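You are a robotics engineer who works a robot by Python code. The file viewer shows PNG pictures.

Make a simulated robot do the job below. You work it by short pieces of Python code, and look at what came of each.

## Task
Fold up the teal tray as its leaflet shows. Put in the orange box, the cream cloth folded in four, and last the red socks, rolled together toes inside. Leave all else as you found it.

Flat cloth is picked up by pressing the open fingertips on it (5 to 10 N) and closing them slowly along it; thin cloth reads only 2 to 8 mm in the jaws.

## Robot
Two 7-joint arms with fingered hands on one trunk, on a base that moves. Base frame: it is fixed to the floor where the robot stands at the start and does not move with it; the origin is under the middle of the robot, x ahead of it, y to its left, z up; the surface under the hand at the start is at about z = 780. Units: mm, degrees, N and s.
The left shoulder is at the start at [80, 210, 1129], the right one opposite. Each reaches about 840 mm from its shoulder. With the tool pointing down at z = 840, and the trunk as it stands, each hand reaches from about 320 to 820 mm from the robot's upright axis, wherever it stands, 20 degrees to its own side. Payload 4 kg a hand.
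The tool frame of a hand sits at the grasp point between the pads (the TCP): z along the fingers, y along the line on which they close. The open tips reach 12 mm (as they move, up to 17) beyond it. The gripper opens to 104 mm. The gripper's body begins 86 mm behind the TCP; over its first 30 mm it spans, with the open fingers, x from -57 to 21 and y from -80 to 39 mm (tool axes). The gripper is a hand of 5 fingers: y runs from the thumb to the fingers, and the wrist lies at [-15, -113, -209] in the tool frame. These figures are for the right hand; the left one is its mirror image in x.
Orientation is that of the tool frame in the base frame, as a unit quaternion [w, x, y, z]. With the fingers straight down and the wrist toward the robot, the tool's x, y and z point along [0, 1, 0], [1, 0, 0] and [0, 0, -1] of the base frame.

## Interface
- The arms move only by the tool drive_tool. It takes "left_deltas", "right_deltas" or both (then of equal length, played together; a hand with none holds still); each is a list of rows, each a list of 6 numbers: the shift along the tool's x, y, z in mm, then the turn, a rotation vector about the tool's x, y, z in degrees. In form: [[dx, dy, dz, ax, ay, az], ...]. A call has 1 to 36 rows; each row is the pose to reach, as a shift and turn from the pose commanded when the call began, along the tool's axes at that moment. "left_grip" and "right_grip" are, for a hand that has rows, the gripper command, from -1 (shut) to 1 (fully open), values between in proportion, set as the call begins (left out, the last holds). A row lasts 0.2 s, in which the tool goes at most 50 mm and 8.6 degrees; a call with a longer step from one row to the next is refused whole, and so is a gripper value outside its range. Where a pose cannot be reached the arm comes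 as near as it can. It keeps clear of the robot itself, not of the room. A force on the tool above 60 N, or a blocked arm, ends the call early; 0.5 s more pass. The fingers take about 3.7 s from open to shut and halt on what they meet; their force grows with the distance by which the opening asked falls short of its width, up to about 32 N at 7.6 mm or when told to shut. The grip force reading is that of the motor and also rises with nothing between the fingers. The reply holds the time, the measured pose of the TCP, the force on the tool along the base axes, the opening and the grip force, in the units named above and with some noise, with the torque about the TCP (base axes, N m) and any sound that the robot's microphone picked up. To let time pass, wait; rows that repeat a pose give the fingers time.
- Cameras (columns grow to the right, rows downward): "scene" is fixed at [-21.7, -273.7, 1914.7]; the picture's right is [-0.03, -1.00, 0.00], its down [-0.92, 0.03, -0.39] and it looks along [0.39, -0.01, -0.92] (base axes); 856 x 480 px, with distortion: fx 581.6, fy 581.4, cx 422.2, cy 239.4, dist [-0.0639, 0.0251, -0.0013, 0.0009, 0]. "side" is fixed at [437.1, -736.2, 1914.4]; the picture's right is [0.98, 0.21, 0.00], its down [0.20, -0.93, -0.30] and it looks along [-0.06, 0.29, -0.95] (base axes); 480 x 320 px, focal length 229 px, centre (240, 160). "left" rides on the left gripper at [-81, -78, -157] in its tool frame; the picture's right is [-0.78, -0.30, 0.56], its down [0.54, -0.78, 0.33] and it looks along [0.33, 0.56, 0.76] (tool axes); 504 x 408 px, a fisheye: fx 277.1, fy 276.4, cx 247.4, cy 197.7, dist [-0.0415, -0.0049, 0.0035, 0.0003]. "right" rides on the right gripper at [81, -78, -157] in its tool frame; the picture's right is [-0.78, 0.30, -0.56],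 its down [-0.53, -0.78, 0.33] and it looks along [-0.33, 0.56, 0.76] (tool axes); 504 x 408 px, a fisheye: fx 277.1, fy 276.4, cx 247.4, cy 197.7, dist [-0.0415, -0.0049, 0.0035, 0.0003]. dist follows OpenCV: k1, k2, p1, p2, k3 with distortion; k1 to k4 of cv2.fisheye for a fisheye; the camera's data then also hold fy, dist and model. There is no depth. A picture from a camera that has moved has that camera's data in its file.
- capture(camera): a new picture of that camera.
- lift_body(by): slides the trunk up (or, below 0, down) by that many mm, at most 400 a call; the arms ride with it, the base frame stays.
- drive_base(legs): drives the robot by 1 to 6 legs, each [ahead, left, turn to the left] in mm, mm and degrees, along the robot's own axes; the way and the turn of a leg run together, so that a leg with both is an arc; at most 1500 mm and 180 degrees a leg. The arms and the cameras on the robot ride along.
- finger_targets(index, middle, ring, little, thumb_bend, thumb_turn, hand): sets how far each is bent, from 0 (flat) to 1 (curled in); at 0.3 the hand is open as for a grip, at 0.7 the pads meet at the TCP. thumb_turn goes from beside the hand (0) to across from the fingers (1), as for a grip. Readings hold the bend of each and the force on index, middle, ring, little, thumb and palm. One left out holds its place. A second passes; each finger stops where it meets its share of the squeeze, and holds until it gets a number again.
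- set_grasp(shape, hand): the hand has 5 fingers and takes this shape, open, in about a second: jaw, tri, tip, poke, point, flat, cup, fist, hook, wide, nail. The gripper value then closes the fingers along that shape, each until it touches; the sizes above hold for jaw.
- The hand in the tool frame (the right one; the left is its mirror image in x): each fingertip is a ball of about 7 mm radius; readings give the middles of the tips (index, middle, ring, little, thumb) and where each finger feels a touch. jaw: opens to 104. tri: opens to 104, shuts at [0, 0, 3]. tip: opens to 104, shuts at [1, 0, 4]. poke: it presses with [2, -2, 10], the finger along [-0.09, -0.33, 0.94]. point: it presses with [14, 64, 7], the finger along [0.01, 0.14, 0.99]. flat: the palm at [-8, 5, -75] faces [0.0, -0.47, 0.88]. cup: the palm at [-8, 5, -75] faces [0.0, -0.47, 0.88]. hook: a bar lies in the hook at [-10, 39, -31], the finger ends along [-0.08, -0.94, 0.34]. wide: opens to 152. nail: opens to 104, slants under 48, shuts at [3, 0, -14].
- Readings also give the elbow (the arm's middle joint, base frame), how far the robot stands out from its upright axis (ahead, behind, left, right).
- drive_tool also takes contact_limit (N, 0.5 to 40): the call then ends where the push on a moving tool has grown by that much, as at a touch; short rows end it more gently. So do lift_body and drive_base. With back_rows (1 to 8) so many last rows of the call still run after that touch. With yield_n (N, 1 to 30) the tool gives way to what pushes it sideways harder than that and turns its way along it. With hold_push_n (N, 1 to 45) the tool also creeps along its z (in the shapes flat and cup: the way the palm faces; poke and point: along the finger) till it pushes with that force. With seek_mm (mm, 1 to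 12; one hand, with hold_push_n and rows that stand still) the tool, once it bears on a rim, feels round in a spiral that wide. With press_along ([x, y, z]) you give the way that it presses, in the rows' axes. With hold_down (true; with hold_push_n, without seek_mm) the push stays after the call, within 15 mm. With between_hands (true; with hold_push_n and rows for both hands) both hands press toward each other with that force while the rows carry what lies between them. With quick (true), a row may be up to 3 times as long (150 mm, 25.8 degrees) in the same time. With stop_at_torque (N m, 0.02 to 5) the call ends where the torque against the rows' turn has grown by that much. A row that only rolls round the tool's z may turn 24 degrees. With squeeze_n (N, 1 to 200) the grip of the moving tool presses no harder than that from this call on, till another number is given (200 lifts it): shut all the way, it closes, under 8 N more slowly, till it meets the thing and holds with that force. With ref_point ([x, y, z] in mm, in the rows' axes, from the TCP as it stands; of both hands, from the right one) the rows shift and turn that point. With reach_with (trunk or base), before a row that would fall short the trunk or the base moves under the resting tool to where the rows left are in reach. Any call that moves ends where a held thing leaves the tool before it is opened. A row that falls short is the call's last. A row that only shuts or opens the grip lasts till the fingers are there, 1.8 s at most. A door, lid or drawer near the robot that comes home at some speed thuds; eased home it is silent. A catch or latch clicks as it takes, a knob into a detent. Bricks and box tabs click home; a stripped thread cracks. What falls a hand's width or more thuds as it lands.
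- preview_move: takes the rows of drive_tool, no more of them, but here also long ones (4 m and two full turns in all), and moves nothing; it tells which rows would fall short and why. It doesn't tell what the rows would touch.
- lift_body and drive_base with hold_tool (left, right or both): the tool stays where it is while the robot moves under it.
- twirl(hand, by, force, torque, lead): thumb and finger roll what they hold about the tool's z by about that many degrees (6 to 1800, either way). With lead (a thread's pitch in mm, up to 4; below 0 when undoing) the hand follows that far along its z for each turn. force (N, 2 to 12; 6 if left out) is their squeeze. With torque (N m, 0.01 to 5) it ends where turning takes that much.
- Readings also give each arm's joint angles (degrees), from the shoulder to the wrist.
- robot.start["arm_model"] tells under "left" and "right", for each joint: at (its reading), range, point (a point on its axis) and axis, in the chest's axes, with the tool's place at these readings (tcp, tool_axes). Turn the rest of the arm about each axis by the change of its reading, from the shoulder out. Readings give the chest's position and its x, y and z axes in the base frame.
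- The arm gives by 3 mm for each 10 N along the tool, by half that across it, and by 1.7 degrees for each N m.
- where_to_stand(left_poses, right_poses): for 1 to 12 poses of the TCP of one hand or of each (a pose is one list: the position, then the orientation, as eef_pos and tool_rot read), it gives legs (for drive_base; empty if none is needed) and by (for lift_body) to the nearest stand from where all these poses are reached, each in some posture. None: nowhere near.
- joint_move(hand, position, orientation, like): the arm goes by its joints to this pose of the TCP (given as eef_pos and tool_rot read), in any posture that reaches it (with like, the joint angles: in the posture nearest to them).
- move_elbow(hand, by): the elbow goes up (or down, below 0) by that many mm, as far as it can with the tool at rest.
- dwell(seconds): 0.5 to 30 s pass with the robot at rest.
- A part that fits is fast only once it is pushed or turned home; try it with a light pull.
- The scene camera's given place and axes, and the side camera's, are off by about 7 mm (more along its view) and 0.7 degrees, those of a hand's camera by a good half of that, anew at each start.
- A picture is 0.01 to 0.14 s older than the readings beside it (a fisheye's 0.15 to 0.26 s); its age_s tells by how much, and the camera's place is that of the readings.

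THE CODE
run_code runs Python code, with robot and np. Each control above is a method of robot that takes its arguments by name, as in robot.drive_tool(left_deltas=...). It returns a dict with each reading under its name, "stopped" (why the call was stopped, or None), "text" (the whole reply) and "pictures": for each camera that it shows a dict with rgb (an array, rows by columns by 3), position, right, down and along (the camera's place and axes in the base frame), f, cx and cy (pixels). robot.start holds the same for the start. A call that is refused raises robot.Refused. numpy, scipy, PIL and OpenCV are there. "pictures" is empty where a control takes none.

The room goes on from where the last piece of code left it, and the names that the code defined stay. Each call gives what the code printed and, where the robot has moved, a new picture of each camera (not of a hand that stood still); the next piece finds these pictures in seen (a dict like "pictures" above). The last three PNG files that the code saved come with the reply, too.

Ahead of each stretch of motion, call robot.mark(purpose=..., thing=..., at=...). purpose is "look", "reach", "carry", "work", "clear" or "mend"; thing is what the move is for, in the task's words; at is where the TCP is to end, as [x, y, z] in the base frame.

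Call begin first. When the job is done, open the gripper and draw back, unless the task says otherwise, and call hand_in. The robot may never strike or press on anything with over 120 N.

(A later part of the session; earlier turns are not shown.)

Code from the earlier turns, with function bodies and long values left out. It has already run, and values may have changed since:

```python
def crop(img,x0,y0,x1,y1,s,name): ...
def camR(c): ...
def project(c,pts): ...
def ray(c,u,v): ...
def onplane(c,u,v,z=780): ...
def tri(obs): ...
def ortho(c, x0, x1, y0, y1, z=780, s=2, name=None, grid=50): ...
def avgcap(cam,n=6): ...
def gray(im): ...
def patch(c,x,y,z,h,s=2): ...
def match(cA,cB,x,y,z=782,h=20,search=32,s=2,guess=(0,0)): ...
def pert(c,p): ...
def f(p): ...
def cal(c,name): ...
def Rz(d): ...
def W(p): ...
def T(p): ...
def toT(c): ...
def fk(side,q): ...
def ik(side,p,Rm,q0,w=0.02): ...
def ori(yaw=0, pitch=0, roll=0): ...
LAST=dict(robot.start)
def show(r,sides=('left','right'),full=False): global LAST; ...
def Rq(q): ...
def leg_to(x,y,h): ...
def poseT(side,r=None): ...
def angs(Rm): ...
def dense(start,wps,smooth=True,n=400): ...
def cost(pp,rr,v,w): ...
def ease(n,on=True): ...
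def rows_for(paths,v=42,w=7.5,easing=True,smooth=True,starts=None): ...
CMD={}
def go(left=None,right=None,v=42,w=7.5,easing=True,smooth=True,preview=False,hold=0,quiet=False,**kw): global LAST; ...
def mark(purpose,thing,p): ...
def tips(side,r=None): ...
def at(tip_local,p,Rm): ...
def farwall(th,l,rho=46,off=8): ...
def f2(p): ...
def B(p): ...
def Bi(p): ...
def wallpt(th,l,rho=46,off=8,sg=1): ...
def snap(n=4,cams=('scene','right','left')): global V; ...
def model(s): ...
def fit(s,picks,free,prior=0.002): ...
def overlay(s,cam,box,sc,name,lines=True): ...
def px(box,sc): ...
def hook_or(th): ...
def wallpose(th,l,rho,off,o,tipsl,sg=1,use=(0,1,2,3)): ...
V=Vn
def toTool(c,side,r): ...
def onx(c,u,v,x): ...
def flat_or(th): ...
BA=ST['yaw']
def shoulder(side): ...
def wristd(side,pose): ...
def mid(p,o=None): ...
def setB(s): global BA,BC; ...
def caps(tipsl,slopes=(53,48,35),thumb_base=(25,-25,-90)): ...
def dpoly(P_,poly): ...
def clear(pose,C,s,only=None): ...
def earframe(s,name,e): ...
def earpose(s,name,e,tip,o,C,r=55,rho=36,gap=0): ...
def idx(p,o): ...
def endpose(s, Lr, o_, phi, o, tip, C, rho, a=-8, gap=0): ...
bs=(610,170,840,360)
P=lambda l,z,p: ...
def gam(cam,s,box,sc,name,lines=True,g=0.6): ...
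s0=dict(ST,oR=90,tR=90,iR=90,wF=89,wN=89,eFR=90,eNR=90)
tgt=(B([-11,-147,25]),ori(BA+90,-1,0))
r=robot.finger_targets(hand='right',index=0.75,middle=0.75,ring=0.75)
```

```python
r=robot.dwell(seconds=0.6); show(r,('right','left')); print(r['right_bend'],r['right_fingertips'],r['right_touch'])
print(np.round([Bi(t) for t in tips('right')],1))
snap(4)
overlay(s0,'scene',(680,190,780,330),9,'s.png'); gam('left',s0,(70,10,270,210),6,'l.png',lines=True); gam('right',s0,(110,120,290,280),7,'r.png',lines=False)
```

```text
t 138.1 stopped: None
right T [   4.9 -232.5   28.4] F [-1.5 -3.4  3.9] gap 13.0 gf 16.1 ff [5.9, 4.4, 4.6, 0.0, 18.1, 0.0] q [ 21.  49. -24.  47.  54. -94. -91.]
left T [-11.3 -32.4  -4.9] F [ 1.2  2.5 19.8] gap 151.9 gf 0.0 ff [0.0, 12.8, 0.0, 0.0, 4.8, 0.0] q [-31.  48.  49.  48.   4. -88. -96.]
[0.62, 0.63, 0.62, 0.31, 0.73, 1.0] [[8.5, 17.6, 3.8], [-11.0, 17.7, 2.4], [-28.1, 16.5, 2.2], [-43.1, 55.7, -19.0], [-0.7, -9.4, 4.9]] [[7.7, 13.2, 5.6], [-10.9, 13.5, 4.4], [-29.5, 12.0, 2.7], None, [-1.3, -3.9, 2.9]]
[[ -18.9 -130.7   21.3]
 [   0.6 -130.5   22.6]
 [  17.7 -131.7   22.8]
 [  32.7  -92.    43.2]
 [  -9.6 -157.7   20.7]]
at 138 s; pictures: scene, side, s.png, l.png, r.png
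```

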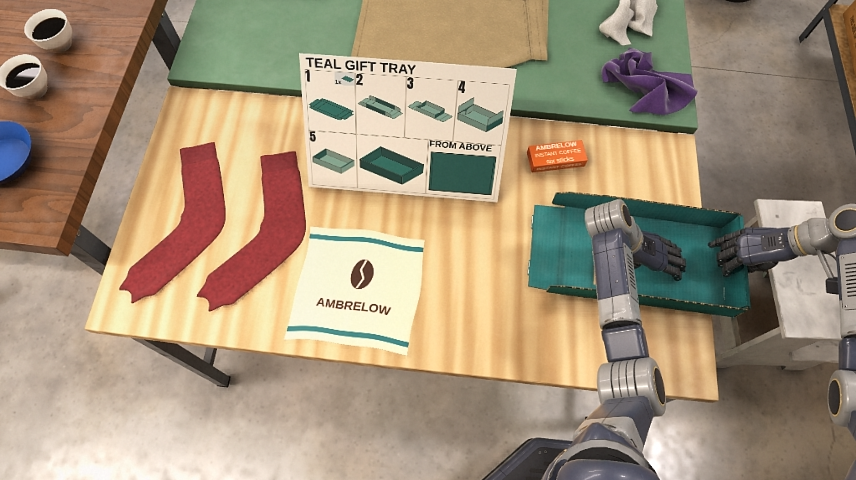

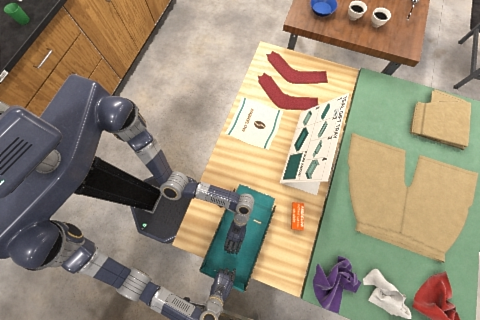

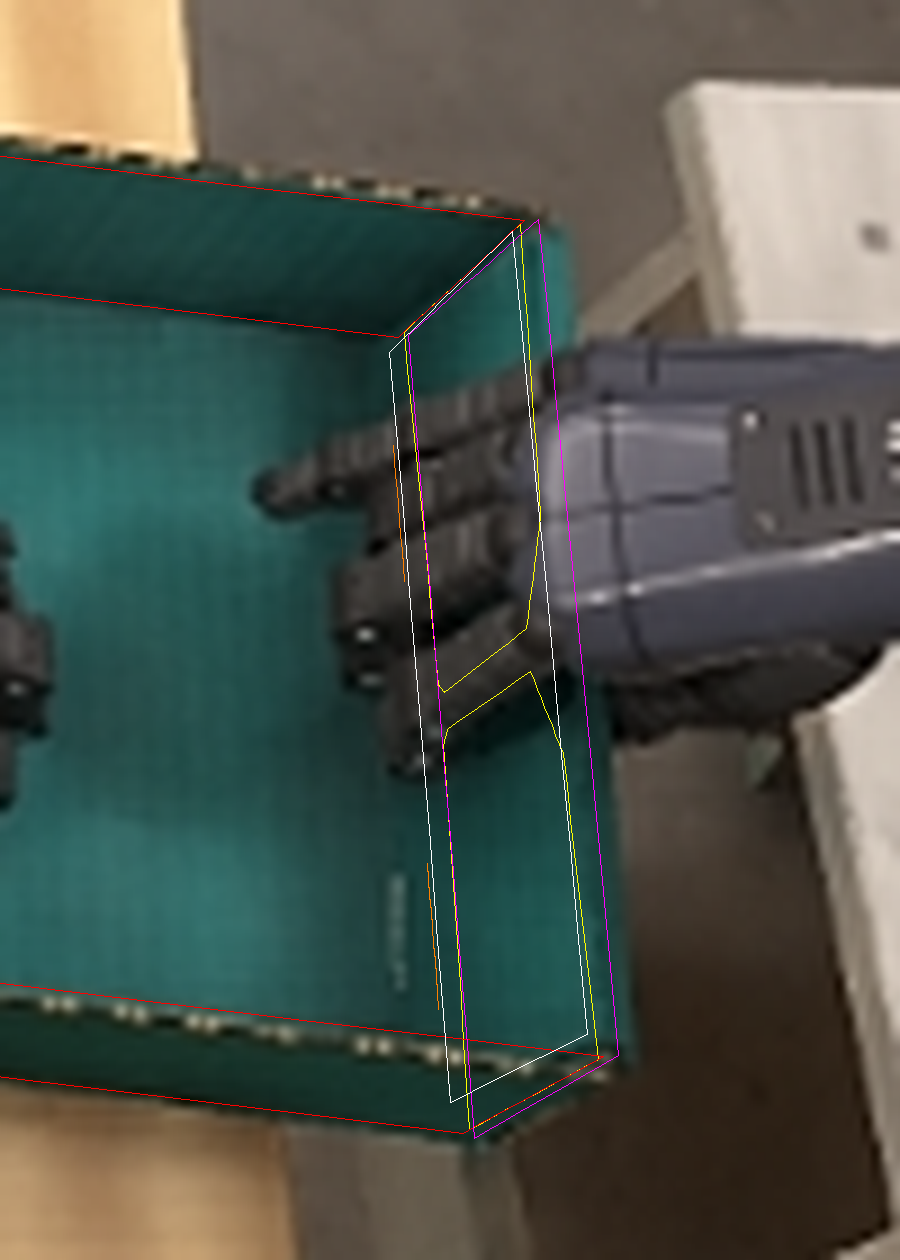

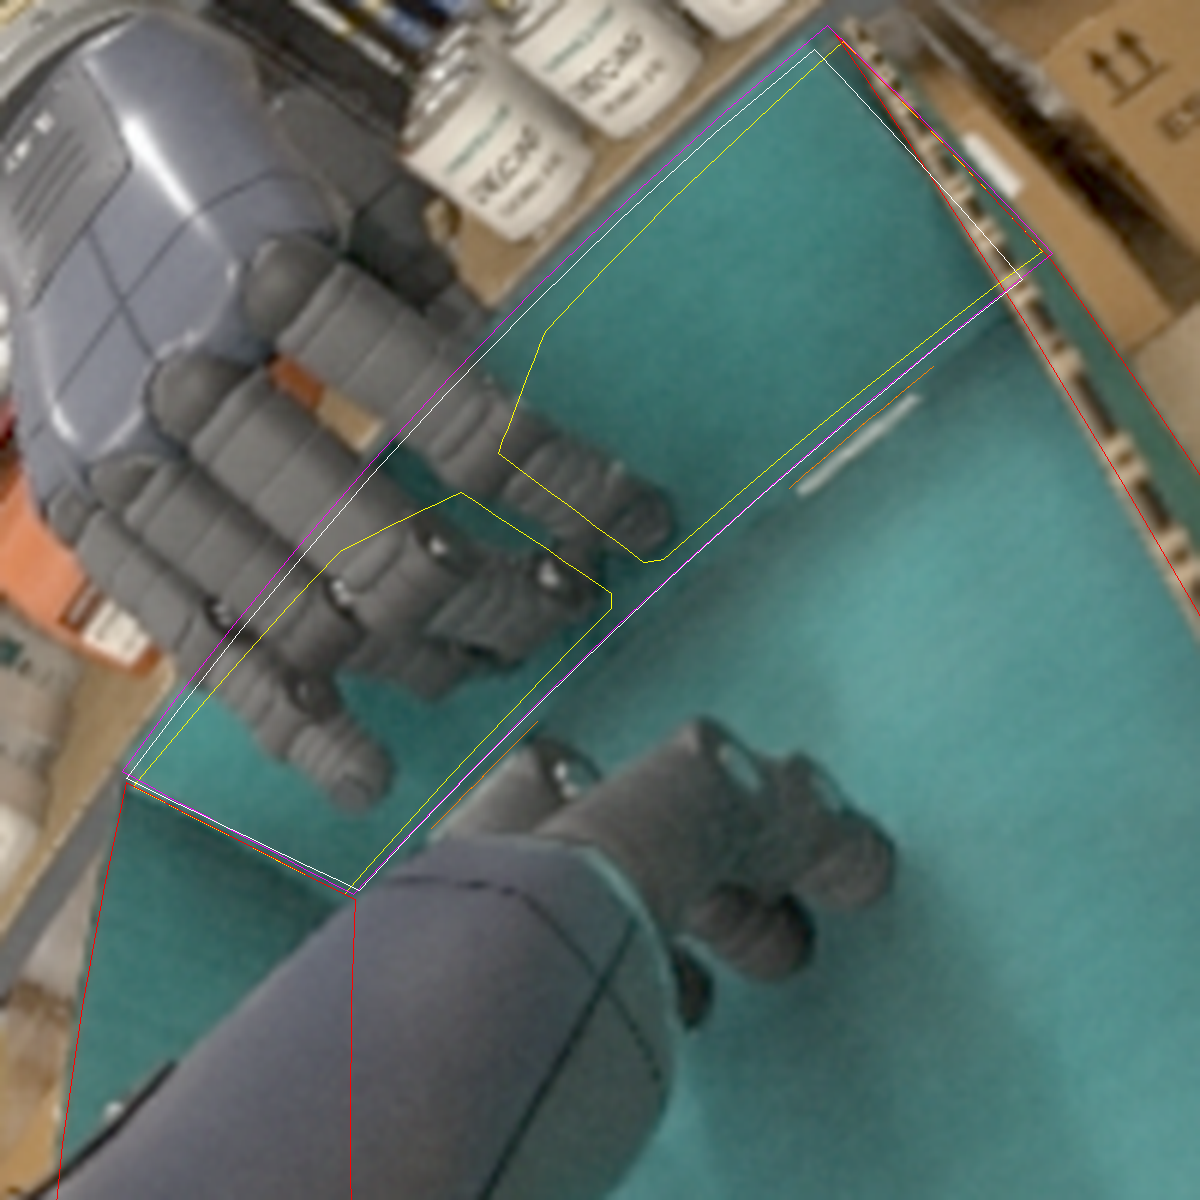

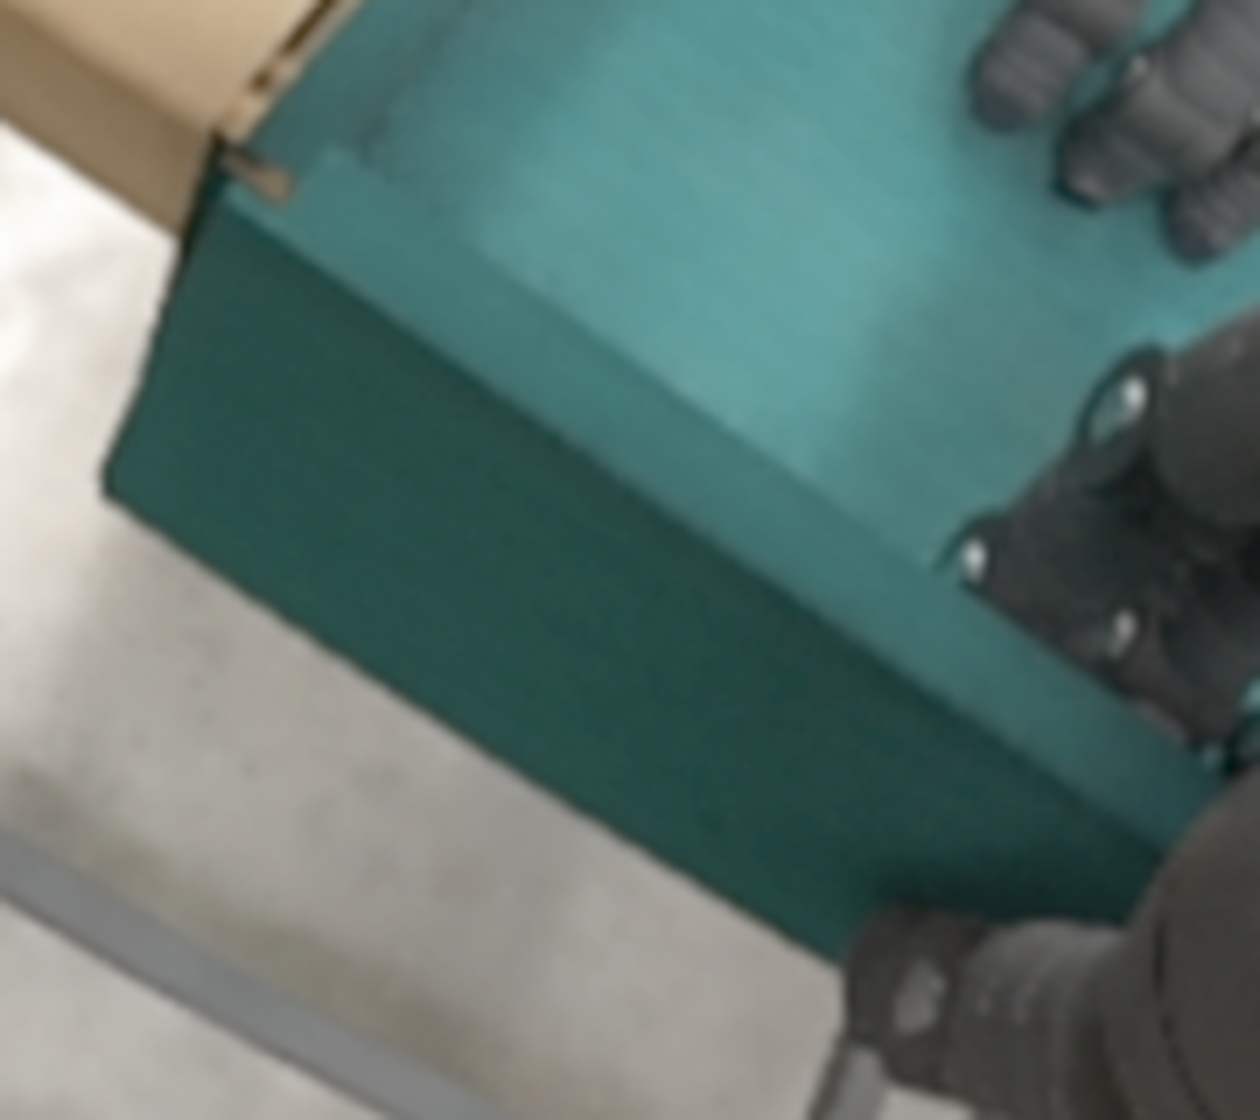

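```python
tgt=(B([-11,-147,25]),ori(BA+90,-1,0))
r=go(right=[tgt],v=2.0,easing=False,hold=5,right_grip=-1,squeeze_n=32)
print(r['right_bend'],r['right_fingertips'],r['right_touch'])
print(np.round([Bi(t) for t in tips('right')],1))
snap(4)
overlay(s0,'scene',(680,190,780,330),9,'s.png'); gam('left',s0,(70,10,270,210),6,'l.png',lines=False)
```

```text
t 139.5 stopped: None
right T [   4.5 -235.4   27. ] F [-1.  -9.7  1.5] gap 9.2 gf 31.9 ff [12.4, 5.4, 4.4, 0.1, 31.5, 0.0] q [ 22.  49. -24.  46.  54. -94. -91.]
right joints allow a turn about the tool's z of: [230.0, -40.0]
[0.66, 0.66, 0.65, 0.66, 0.7, 1.0] [[5.3, 13.1, 2.3], [-10.5, 14.7, 2.3], [-28.3, 14.2, 0.2], [-42.7, 14.9, -12.3], [-0.7, -3.9, 2.8]] [[4.6, 9.2, 2.7], [-11.4, 10.0, 2.1], [-29.1, 8.3, -0.2], None, [-1.5, 1.2, 2.4]]
[[ -16.  -138.    21.5]
 [  -0.2 -136.4   21.3]
 [  17.6 -136.8   23.3]
 [  32.1 -135.8   35.7]
 [ -10.  -155.    21.3]]
at 140 s; pictures: scene, right, side, s.png, l.png
```

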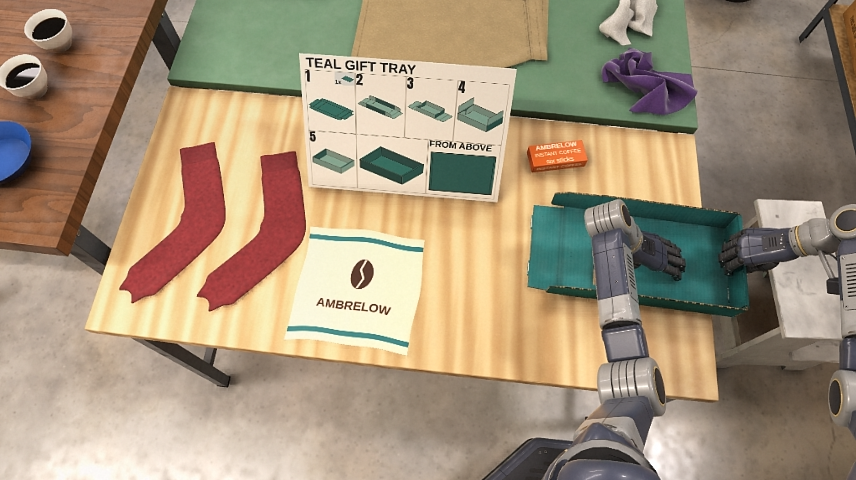

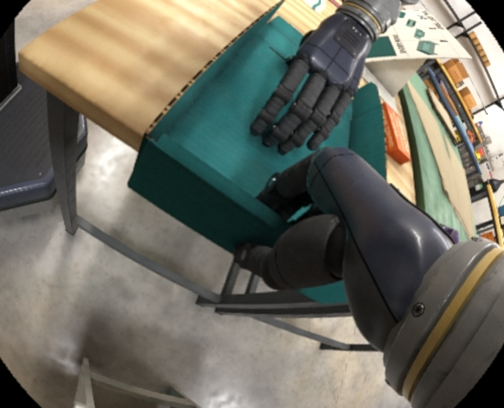

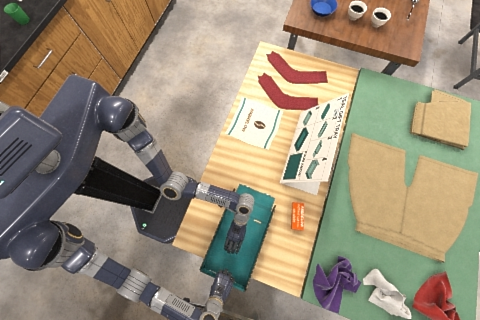

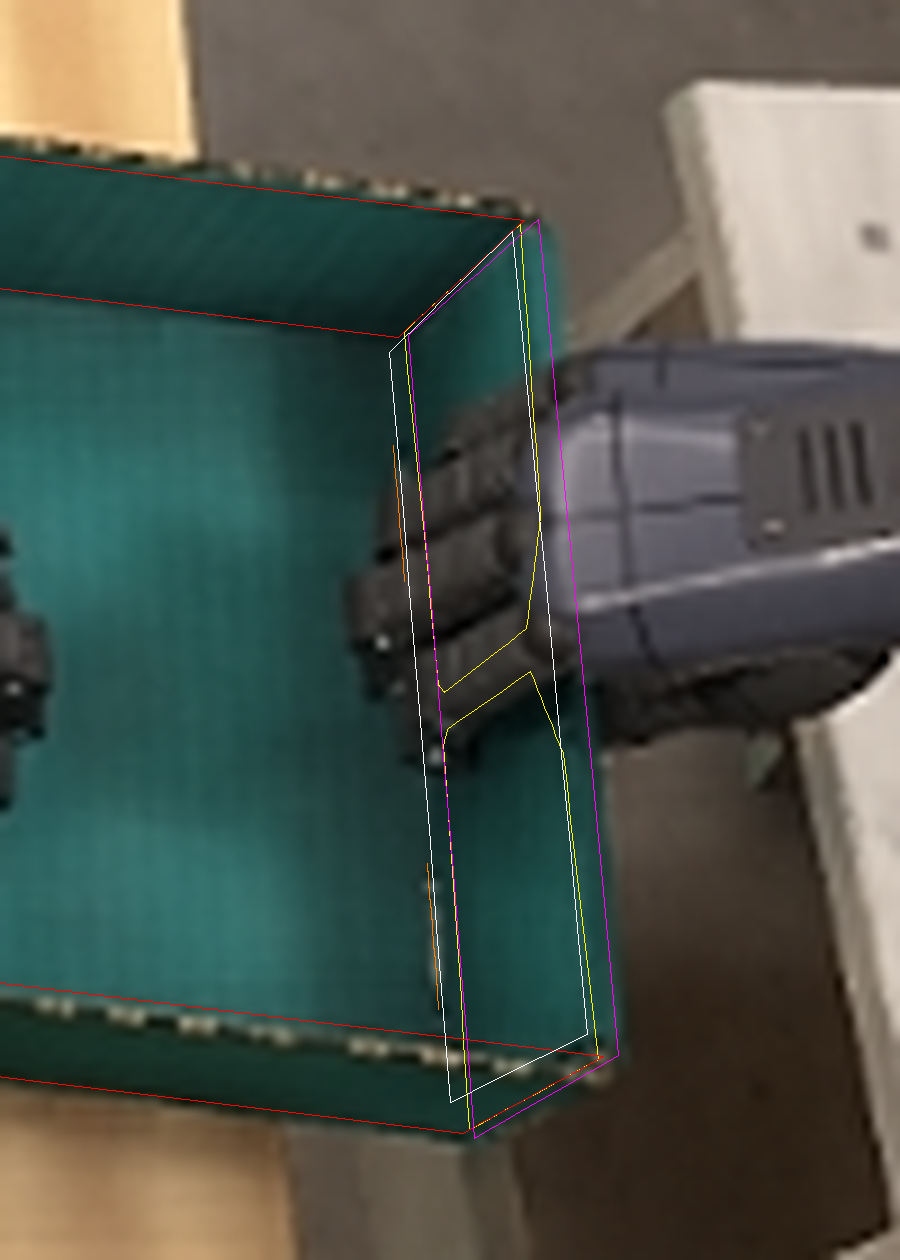

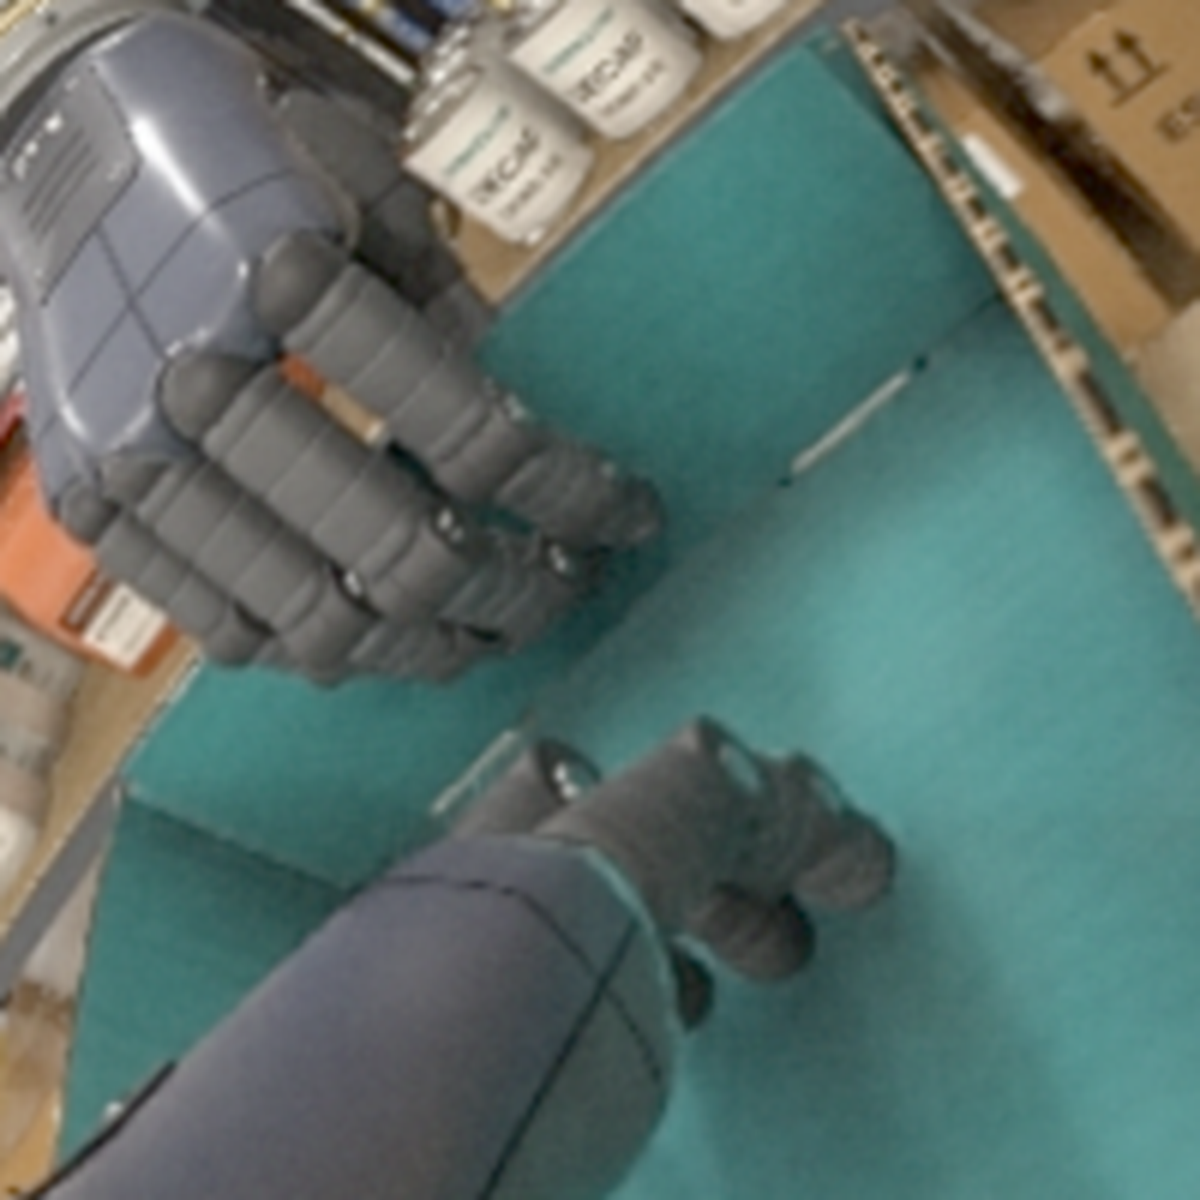

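```python
print(LAST['text'])
snap(8)
gam('left',s0,(130,50,250,160),10,'l.png',lines=False); gam('right',s0,(110,120,230,230),10,'r.png',lines=True)
```

```text
t: 139.5
left_eef_pos: [391.9, -742.7, 775.0]
left_tool_rot: [0.014, 0.997, -0.072, 0.007]
left_ft_force: [1.2, 4.7, 21.9]
left_mean force: [1.32, 3.98, 20.97]
left_still pressing with: 22
left_wrist_torque: [-0.77, -0.21, -0.09]
left_finger_gap: 151.9
left_grip_force: 0.0
left_shape: wide
left_bend: [0.14, 0.16, 0.13, 0.0, 0.0, 1.0]
left_finger forces: [0.0, 13.6, 0.0, 0.0, 5.2, 0.1]
left_fingertips: [[-6.0, 83.1, -15.0], [11.1, 83.3, -13.1], [27.6, 82.6, -16.6], [45.3, 77.8, -38.5], [-0.1, -84.9, -17.0]]
left_touch: [-, [7.7, 86.9, -5.9], -, -, [0.3, -84.8, -10.6]]
left_joint angles: [-30.5, 48.2, 49.0, 48.2, 4.3, -88.2, -96.6]
left_elbow: [119.0, -614.0, 989.0]
right_eef_pos: [379.1, -946.5, 807.0]
right_tool_rot: [-0.004, 0.079, 0.997, -0.01]
right_ft_force: [-2.4, -9.5, 1.5]
right_mean force: [-2.14, -7.0, 2.21]
right_wrist_torque: [0.09, -0.1, 0.26]
right_finger_gap: 9.2
right_grip_force: 31.9
right_shape: jaw
right_bend: [0.66, 0.66, 0.65, 0.66, 0.7, 1.0]
right_finger forces: [12.4, 5.4, 4.4, 0.1, 31.5, 0.0]
right_fingertips: [[5.3, 13.1, 2.3], [-10.5, 14.7, 2.3], [-28.3, 14.2, 0.2], [-42.7, 14.9, -12.3], [-0.7, -3.9, 2.8]]
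right_touch: [[4.6, 9.2, 2.7], [-11.4, 10.0, 2.1], [-29.1, 8.3, -0.2], -, [-1.5, 1.2, 2.4]]
right_joint angles: [21.5, 48.8, -23.9, 46.5, 53.5, -94.2, -91.0]
right_elbow: [84.0, -996.0, 987.0]
right joints allow a turn about the tool's z of: [230.0, -40.0]
trunk travel left (down, up): [-574.0, 266.0]
robot x, y, heading: [-149.5, -664.9, -8.0]
stands out: [620.0, 270.0, 300.0, 360.0]
chest position: [-146.6, -666.9, 1198.9]
chest axes: [[0.9902, -0.14, -0.0012], [0.14, 0.9902, 0.0015], [0.001, -0.0017, 1.0]]
at 140 s; pictures: l.png, r.png
```

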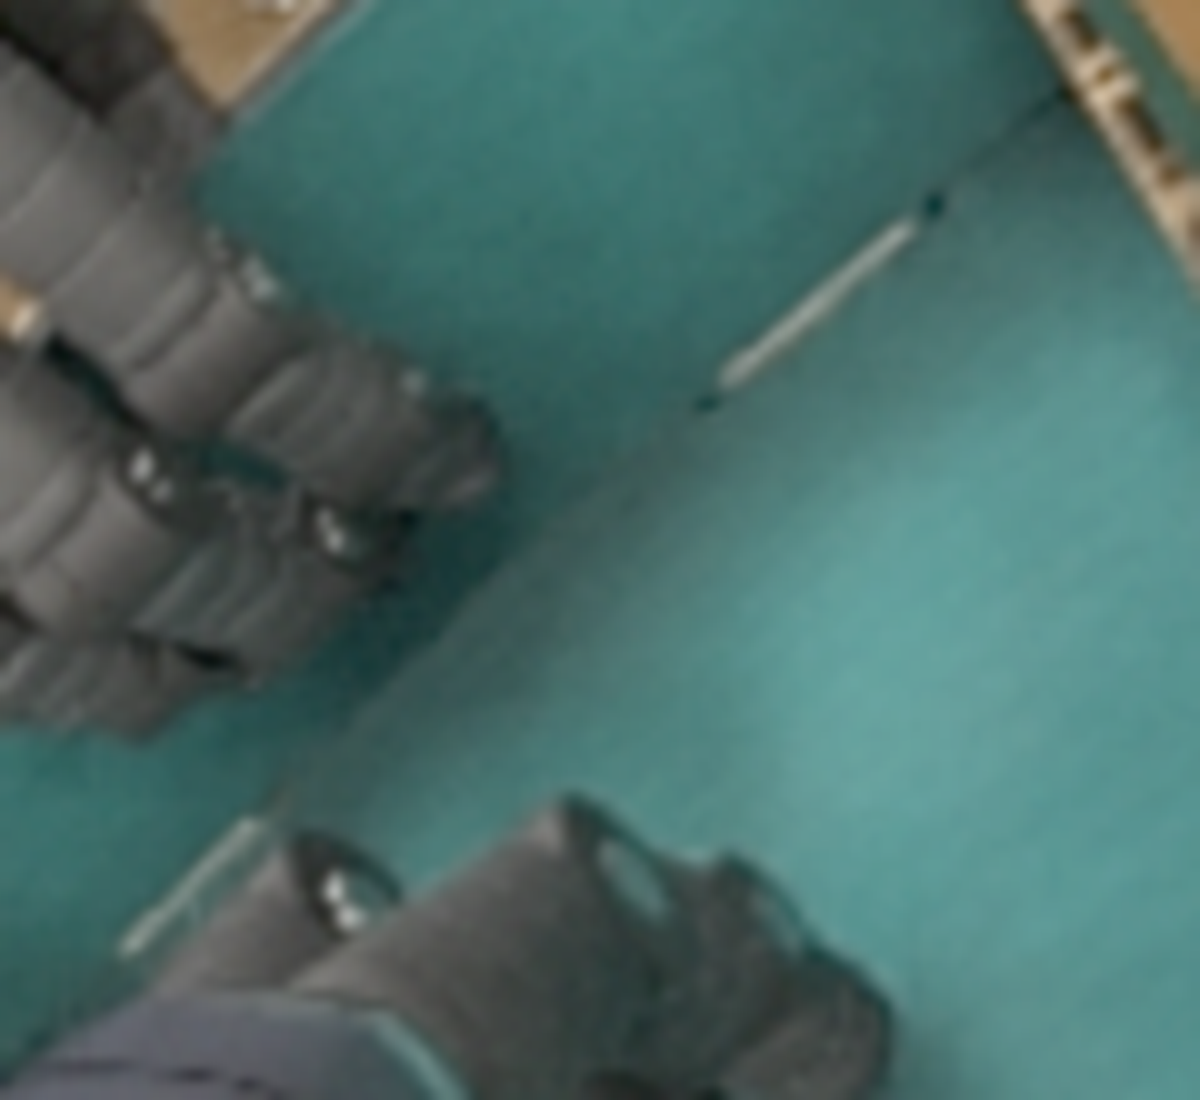

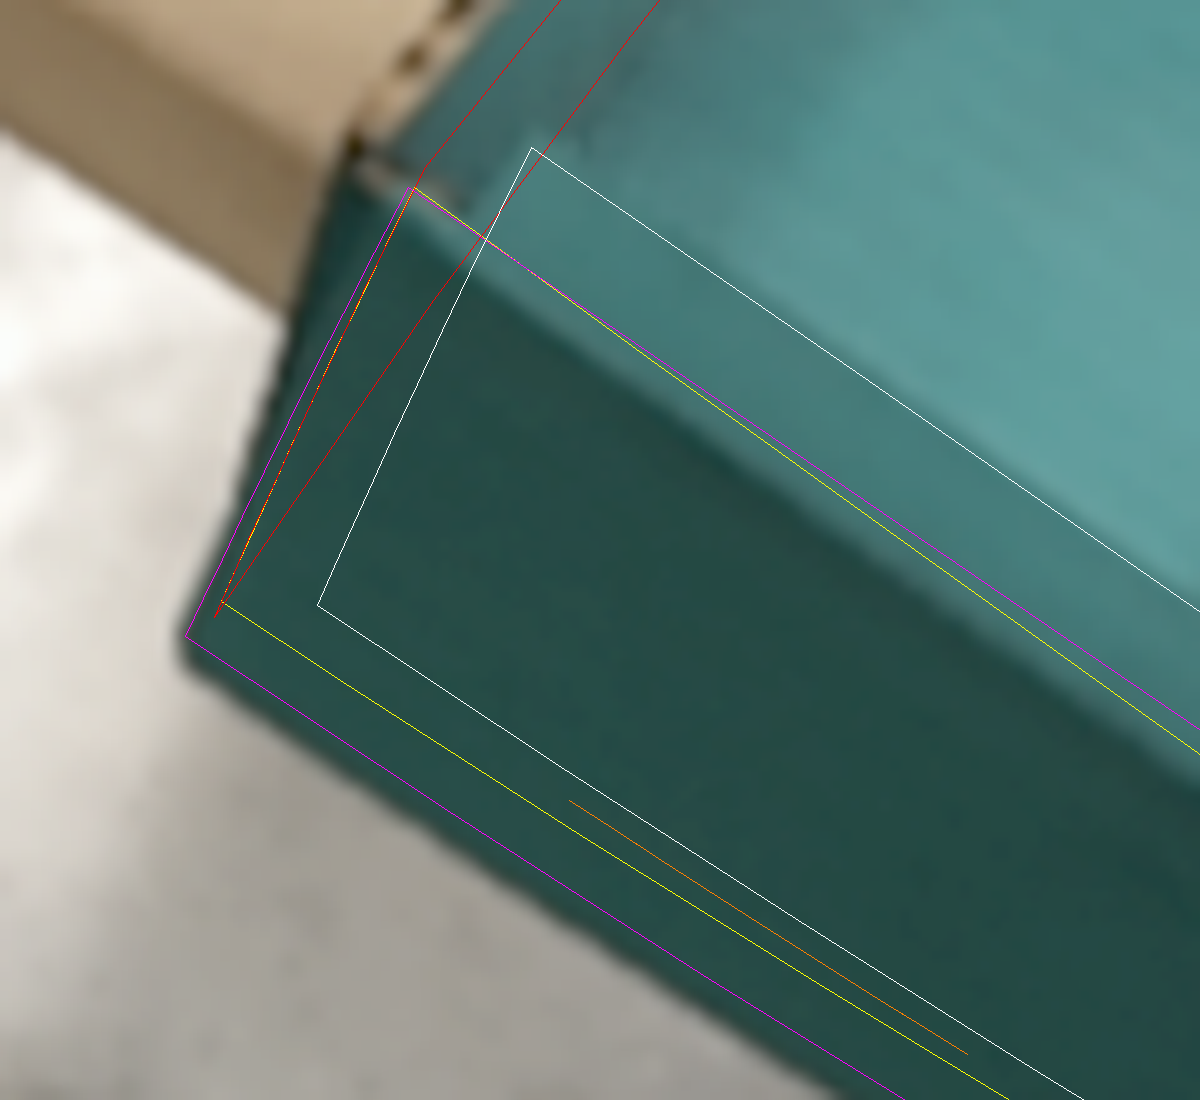

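```python
tgt=(B([-11,-149,16]),ori(BA+90,-3,0))
CMD['right']=(B([-11,-147,25]),ori(BA+90,-1,0))
r=go(right=[tgt],v=1.5,easing=False,hold=2,right_grip=-1,squeeze_n=18,contact_limit=20)
print(r['right_bend'],r['right_fingertips'],r['right_touch'])
print(np.round([Bi(t) for t in tips('right')],1)); show(r,('left',))
snap(6)
gam('left',s0,(130,50,250,160),10,'l.png',lines=False); gam('right',s0,(110,120,230,230),10,'r.png',lines=True)
```

```text
t 141.6 stopped: None
right T [   4.9 -235.    25.9] F [-3.5 -6.2 15.3] gap 9.6 gf 17.7 ff [7.7, 2.8, 2.9, 0.0, 20.2, 0.0] q [ 21.  49. -24.  47.  52. -94. -91.]
right joints allow a turn about the tool's z of: [220.0, -40.0]
[0.66, 0.65, 0.65, 0.66, 0.71, 1.0] [[5.9, 13.7, 3.2], [-10.5, 14.7, 2.3], [-28.2, 14.6, 0.5], [-42.7, 14.9, -12.3], [-1.3, -5.0, 1.7]] [[5.6, 9.9, 2.7], [-11.1, 8.8, 2.6], [-27.7, 9.2, 0.9], None, [-0.4, 0.2, 1.8]]
[[-1.630e+01 -1.371e+02  1.910e+01]
 [ 1.000e-01 -1.360e+02  1.990e+01]
 [ 1.780e+01 -1.360e+02  2.170e+01]
 [ 3.230e+01 -1.351e+02  3.450e+01]
 [-9.100e+00 -1.557e+02  2.140e+01]]
t 141.6 stopped: None
left T [-12.  -31.4  -4.9] F [ 1.1  4.2 20.9] gap 151.8 gf 0.2 ff [0.0, 13.1, 0.0, 0.0, 5.0, 0.1] q [-30.  48.  49.  48.   4. -88. -96.]
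right joints allow a turn about the tool's z of: [220.0, -40.0]
at 142 s; pictures: scene, side, l.png, r.png
```

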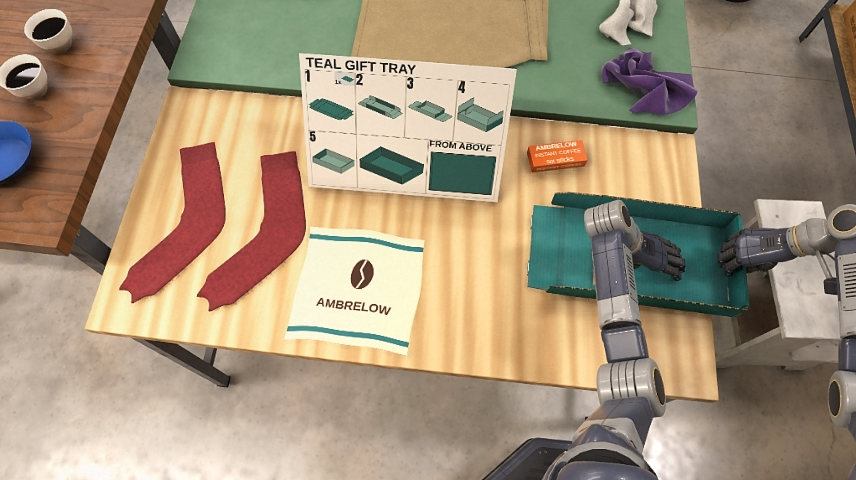

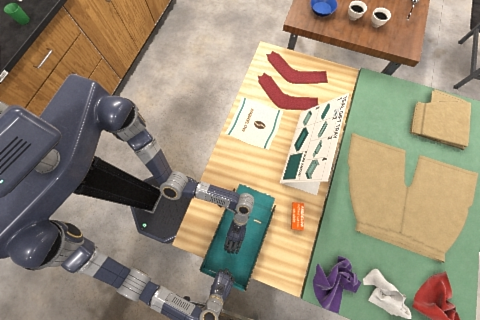

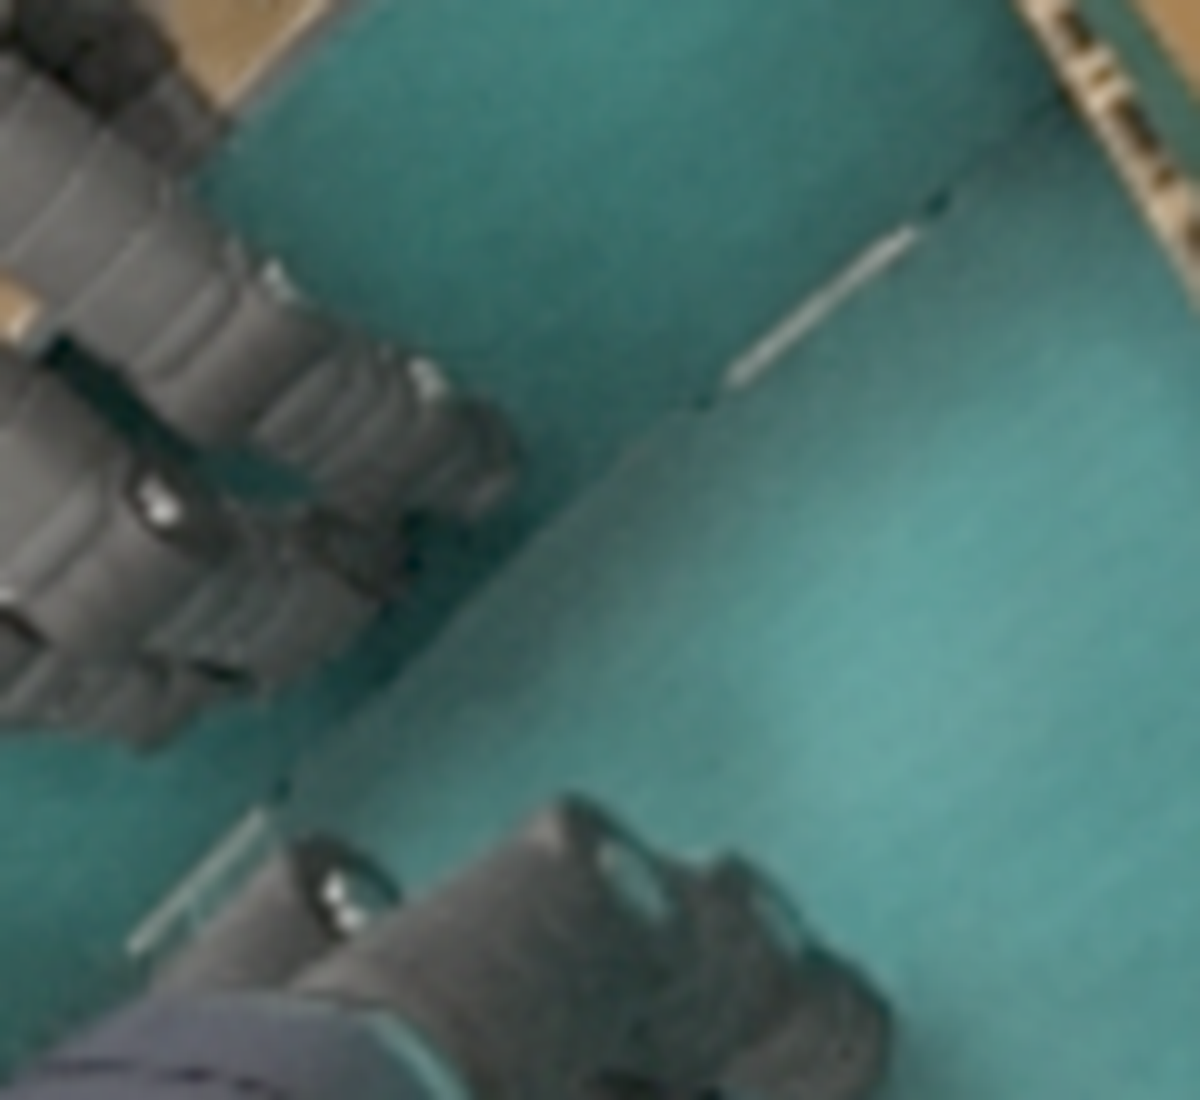

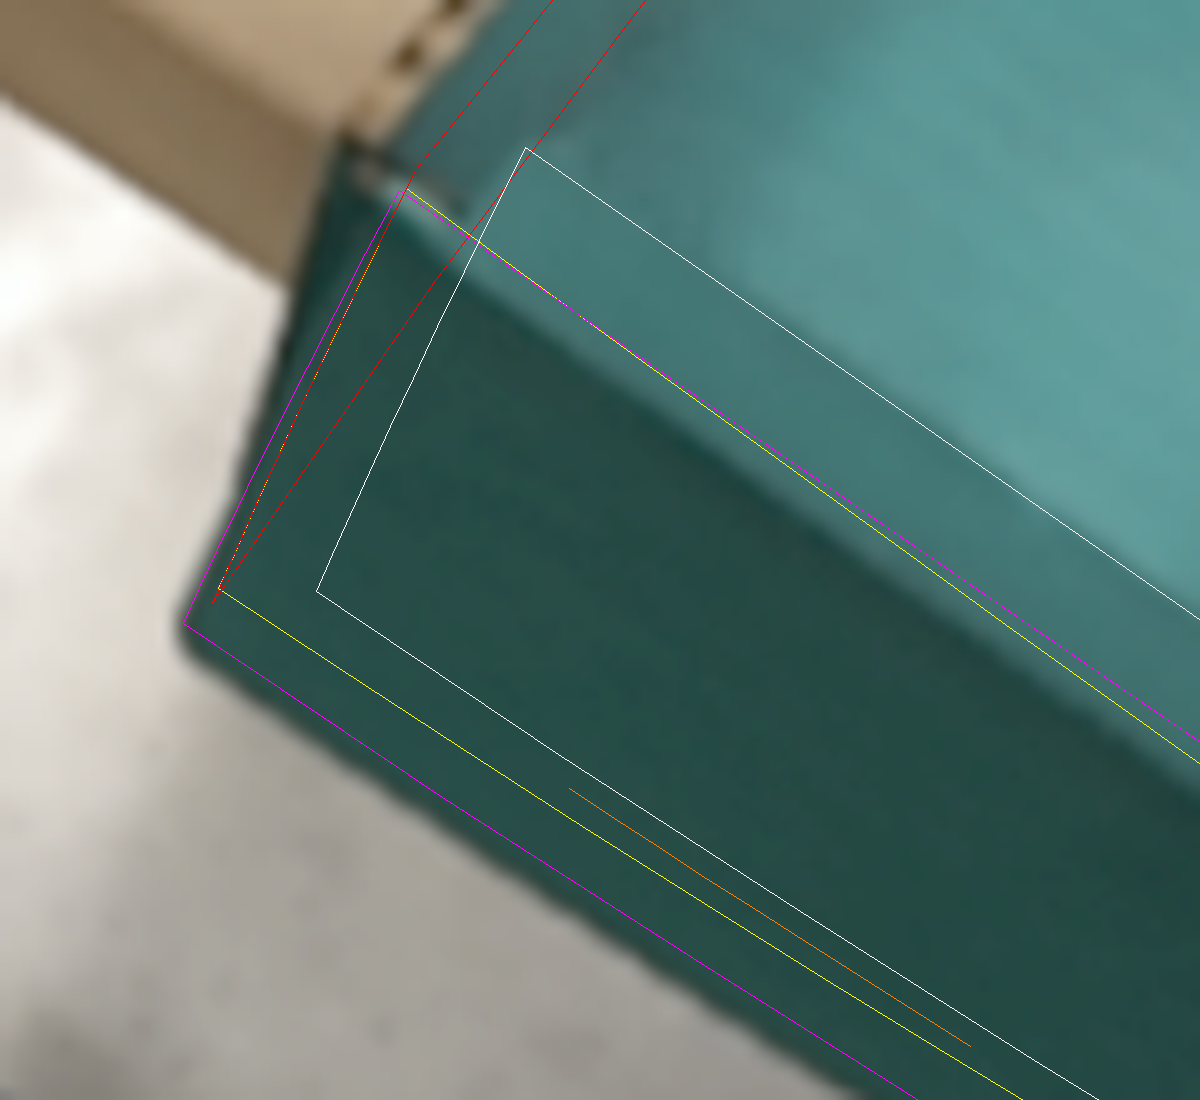

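```python
np.set_printoptions(suppress=True)
Vprev=V
CMD['right']=(B([-11,-149,16]),ori(BA+90,-3,0))
tgt=(B([-11,-146,21]),ori(BA+90,-1,0))
r=go(right=[CMD['right'],tgt],v=1.5,easing=True,hold=3,right_grip=-1+2*19/104)
print(r['right_bend'],r['right_fingertips'],r['right_touch'])
print(np.round([Bi(t) for t in tips('right')],1)); show(r,('left',))
snap(6)
gam('left',s0,(130,50,250,160),10,'l.png',lines=False); gam('right',s0,(110,120,230,230),10,'r.png',lines=True)
```

```text
t 144.8 stopped: None
right T [   4.7 -231.    23.4] F [-0.7 -4.3 -0.2] gap 13.0 gf 0.1 ff [0.0, 0.1, 0.1, 0.0, 3.2, 0.0] q [ 21.  48. -24.  46.  53. -94. -91.]
right joints allow a turn about the tool's z of: [230.0, -40.0]
heard: click, click
[0.65, 0.66, 0.61, 0.62, 0.68, 1.0] [[6.6, 14.1, 2.6], [-11.8, 14.0, 1.6], [-29.5, 18.7, 1.4], [-43.4, 20.3, -12.5], [-1.5, -9.9, 3.2]] [None, None, None, None, [-1.1, -4.0, 2.8]]
[[ -17.3 -132.7   17.6]
 [   1.2 -132.7   18.5]
 [  18.8 -127.9   18.5]
 [  32.8 -126.    32.3]
 [  -9.1 -156.6   17.4]]
t 144.8 stopped: None
left T [-11.7 -31.6  -5. ] F [-0.6  5.  21.8] gap 151.9 gf 0.1 ff [0.0, 13.8, 0.0, 0.0, 5.4, 0.1] q [-31.  48.  49.  48.   4. -88. -96.]
right joints allow a turn about the tool's z of: [230.0, -40.0]
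heard: click, click
at 145 s; pictures: scene, right, side, l.png, r.png
```

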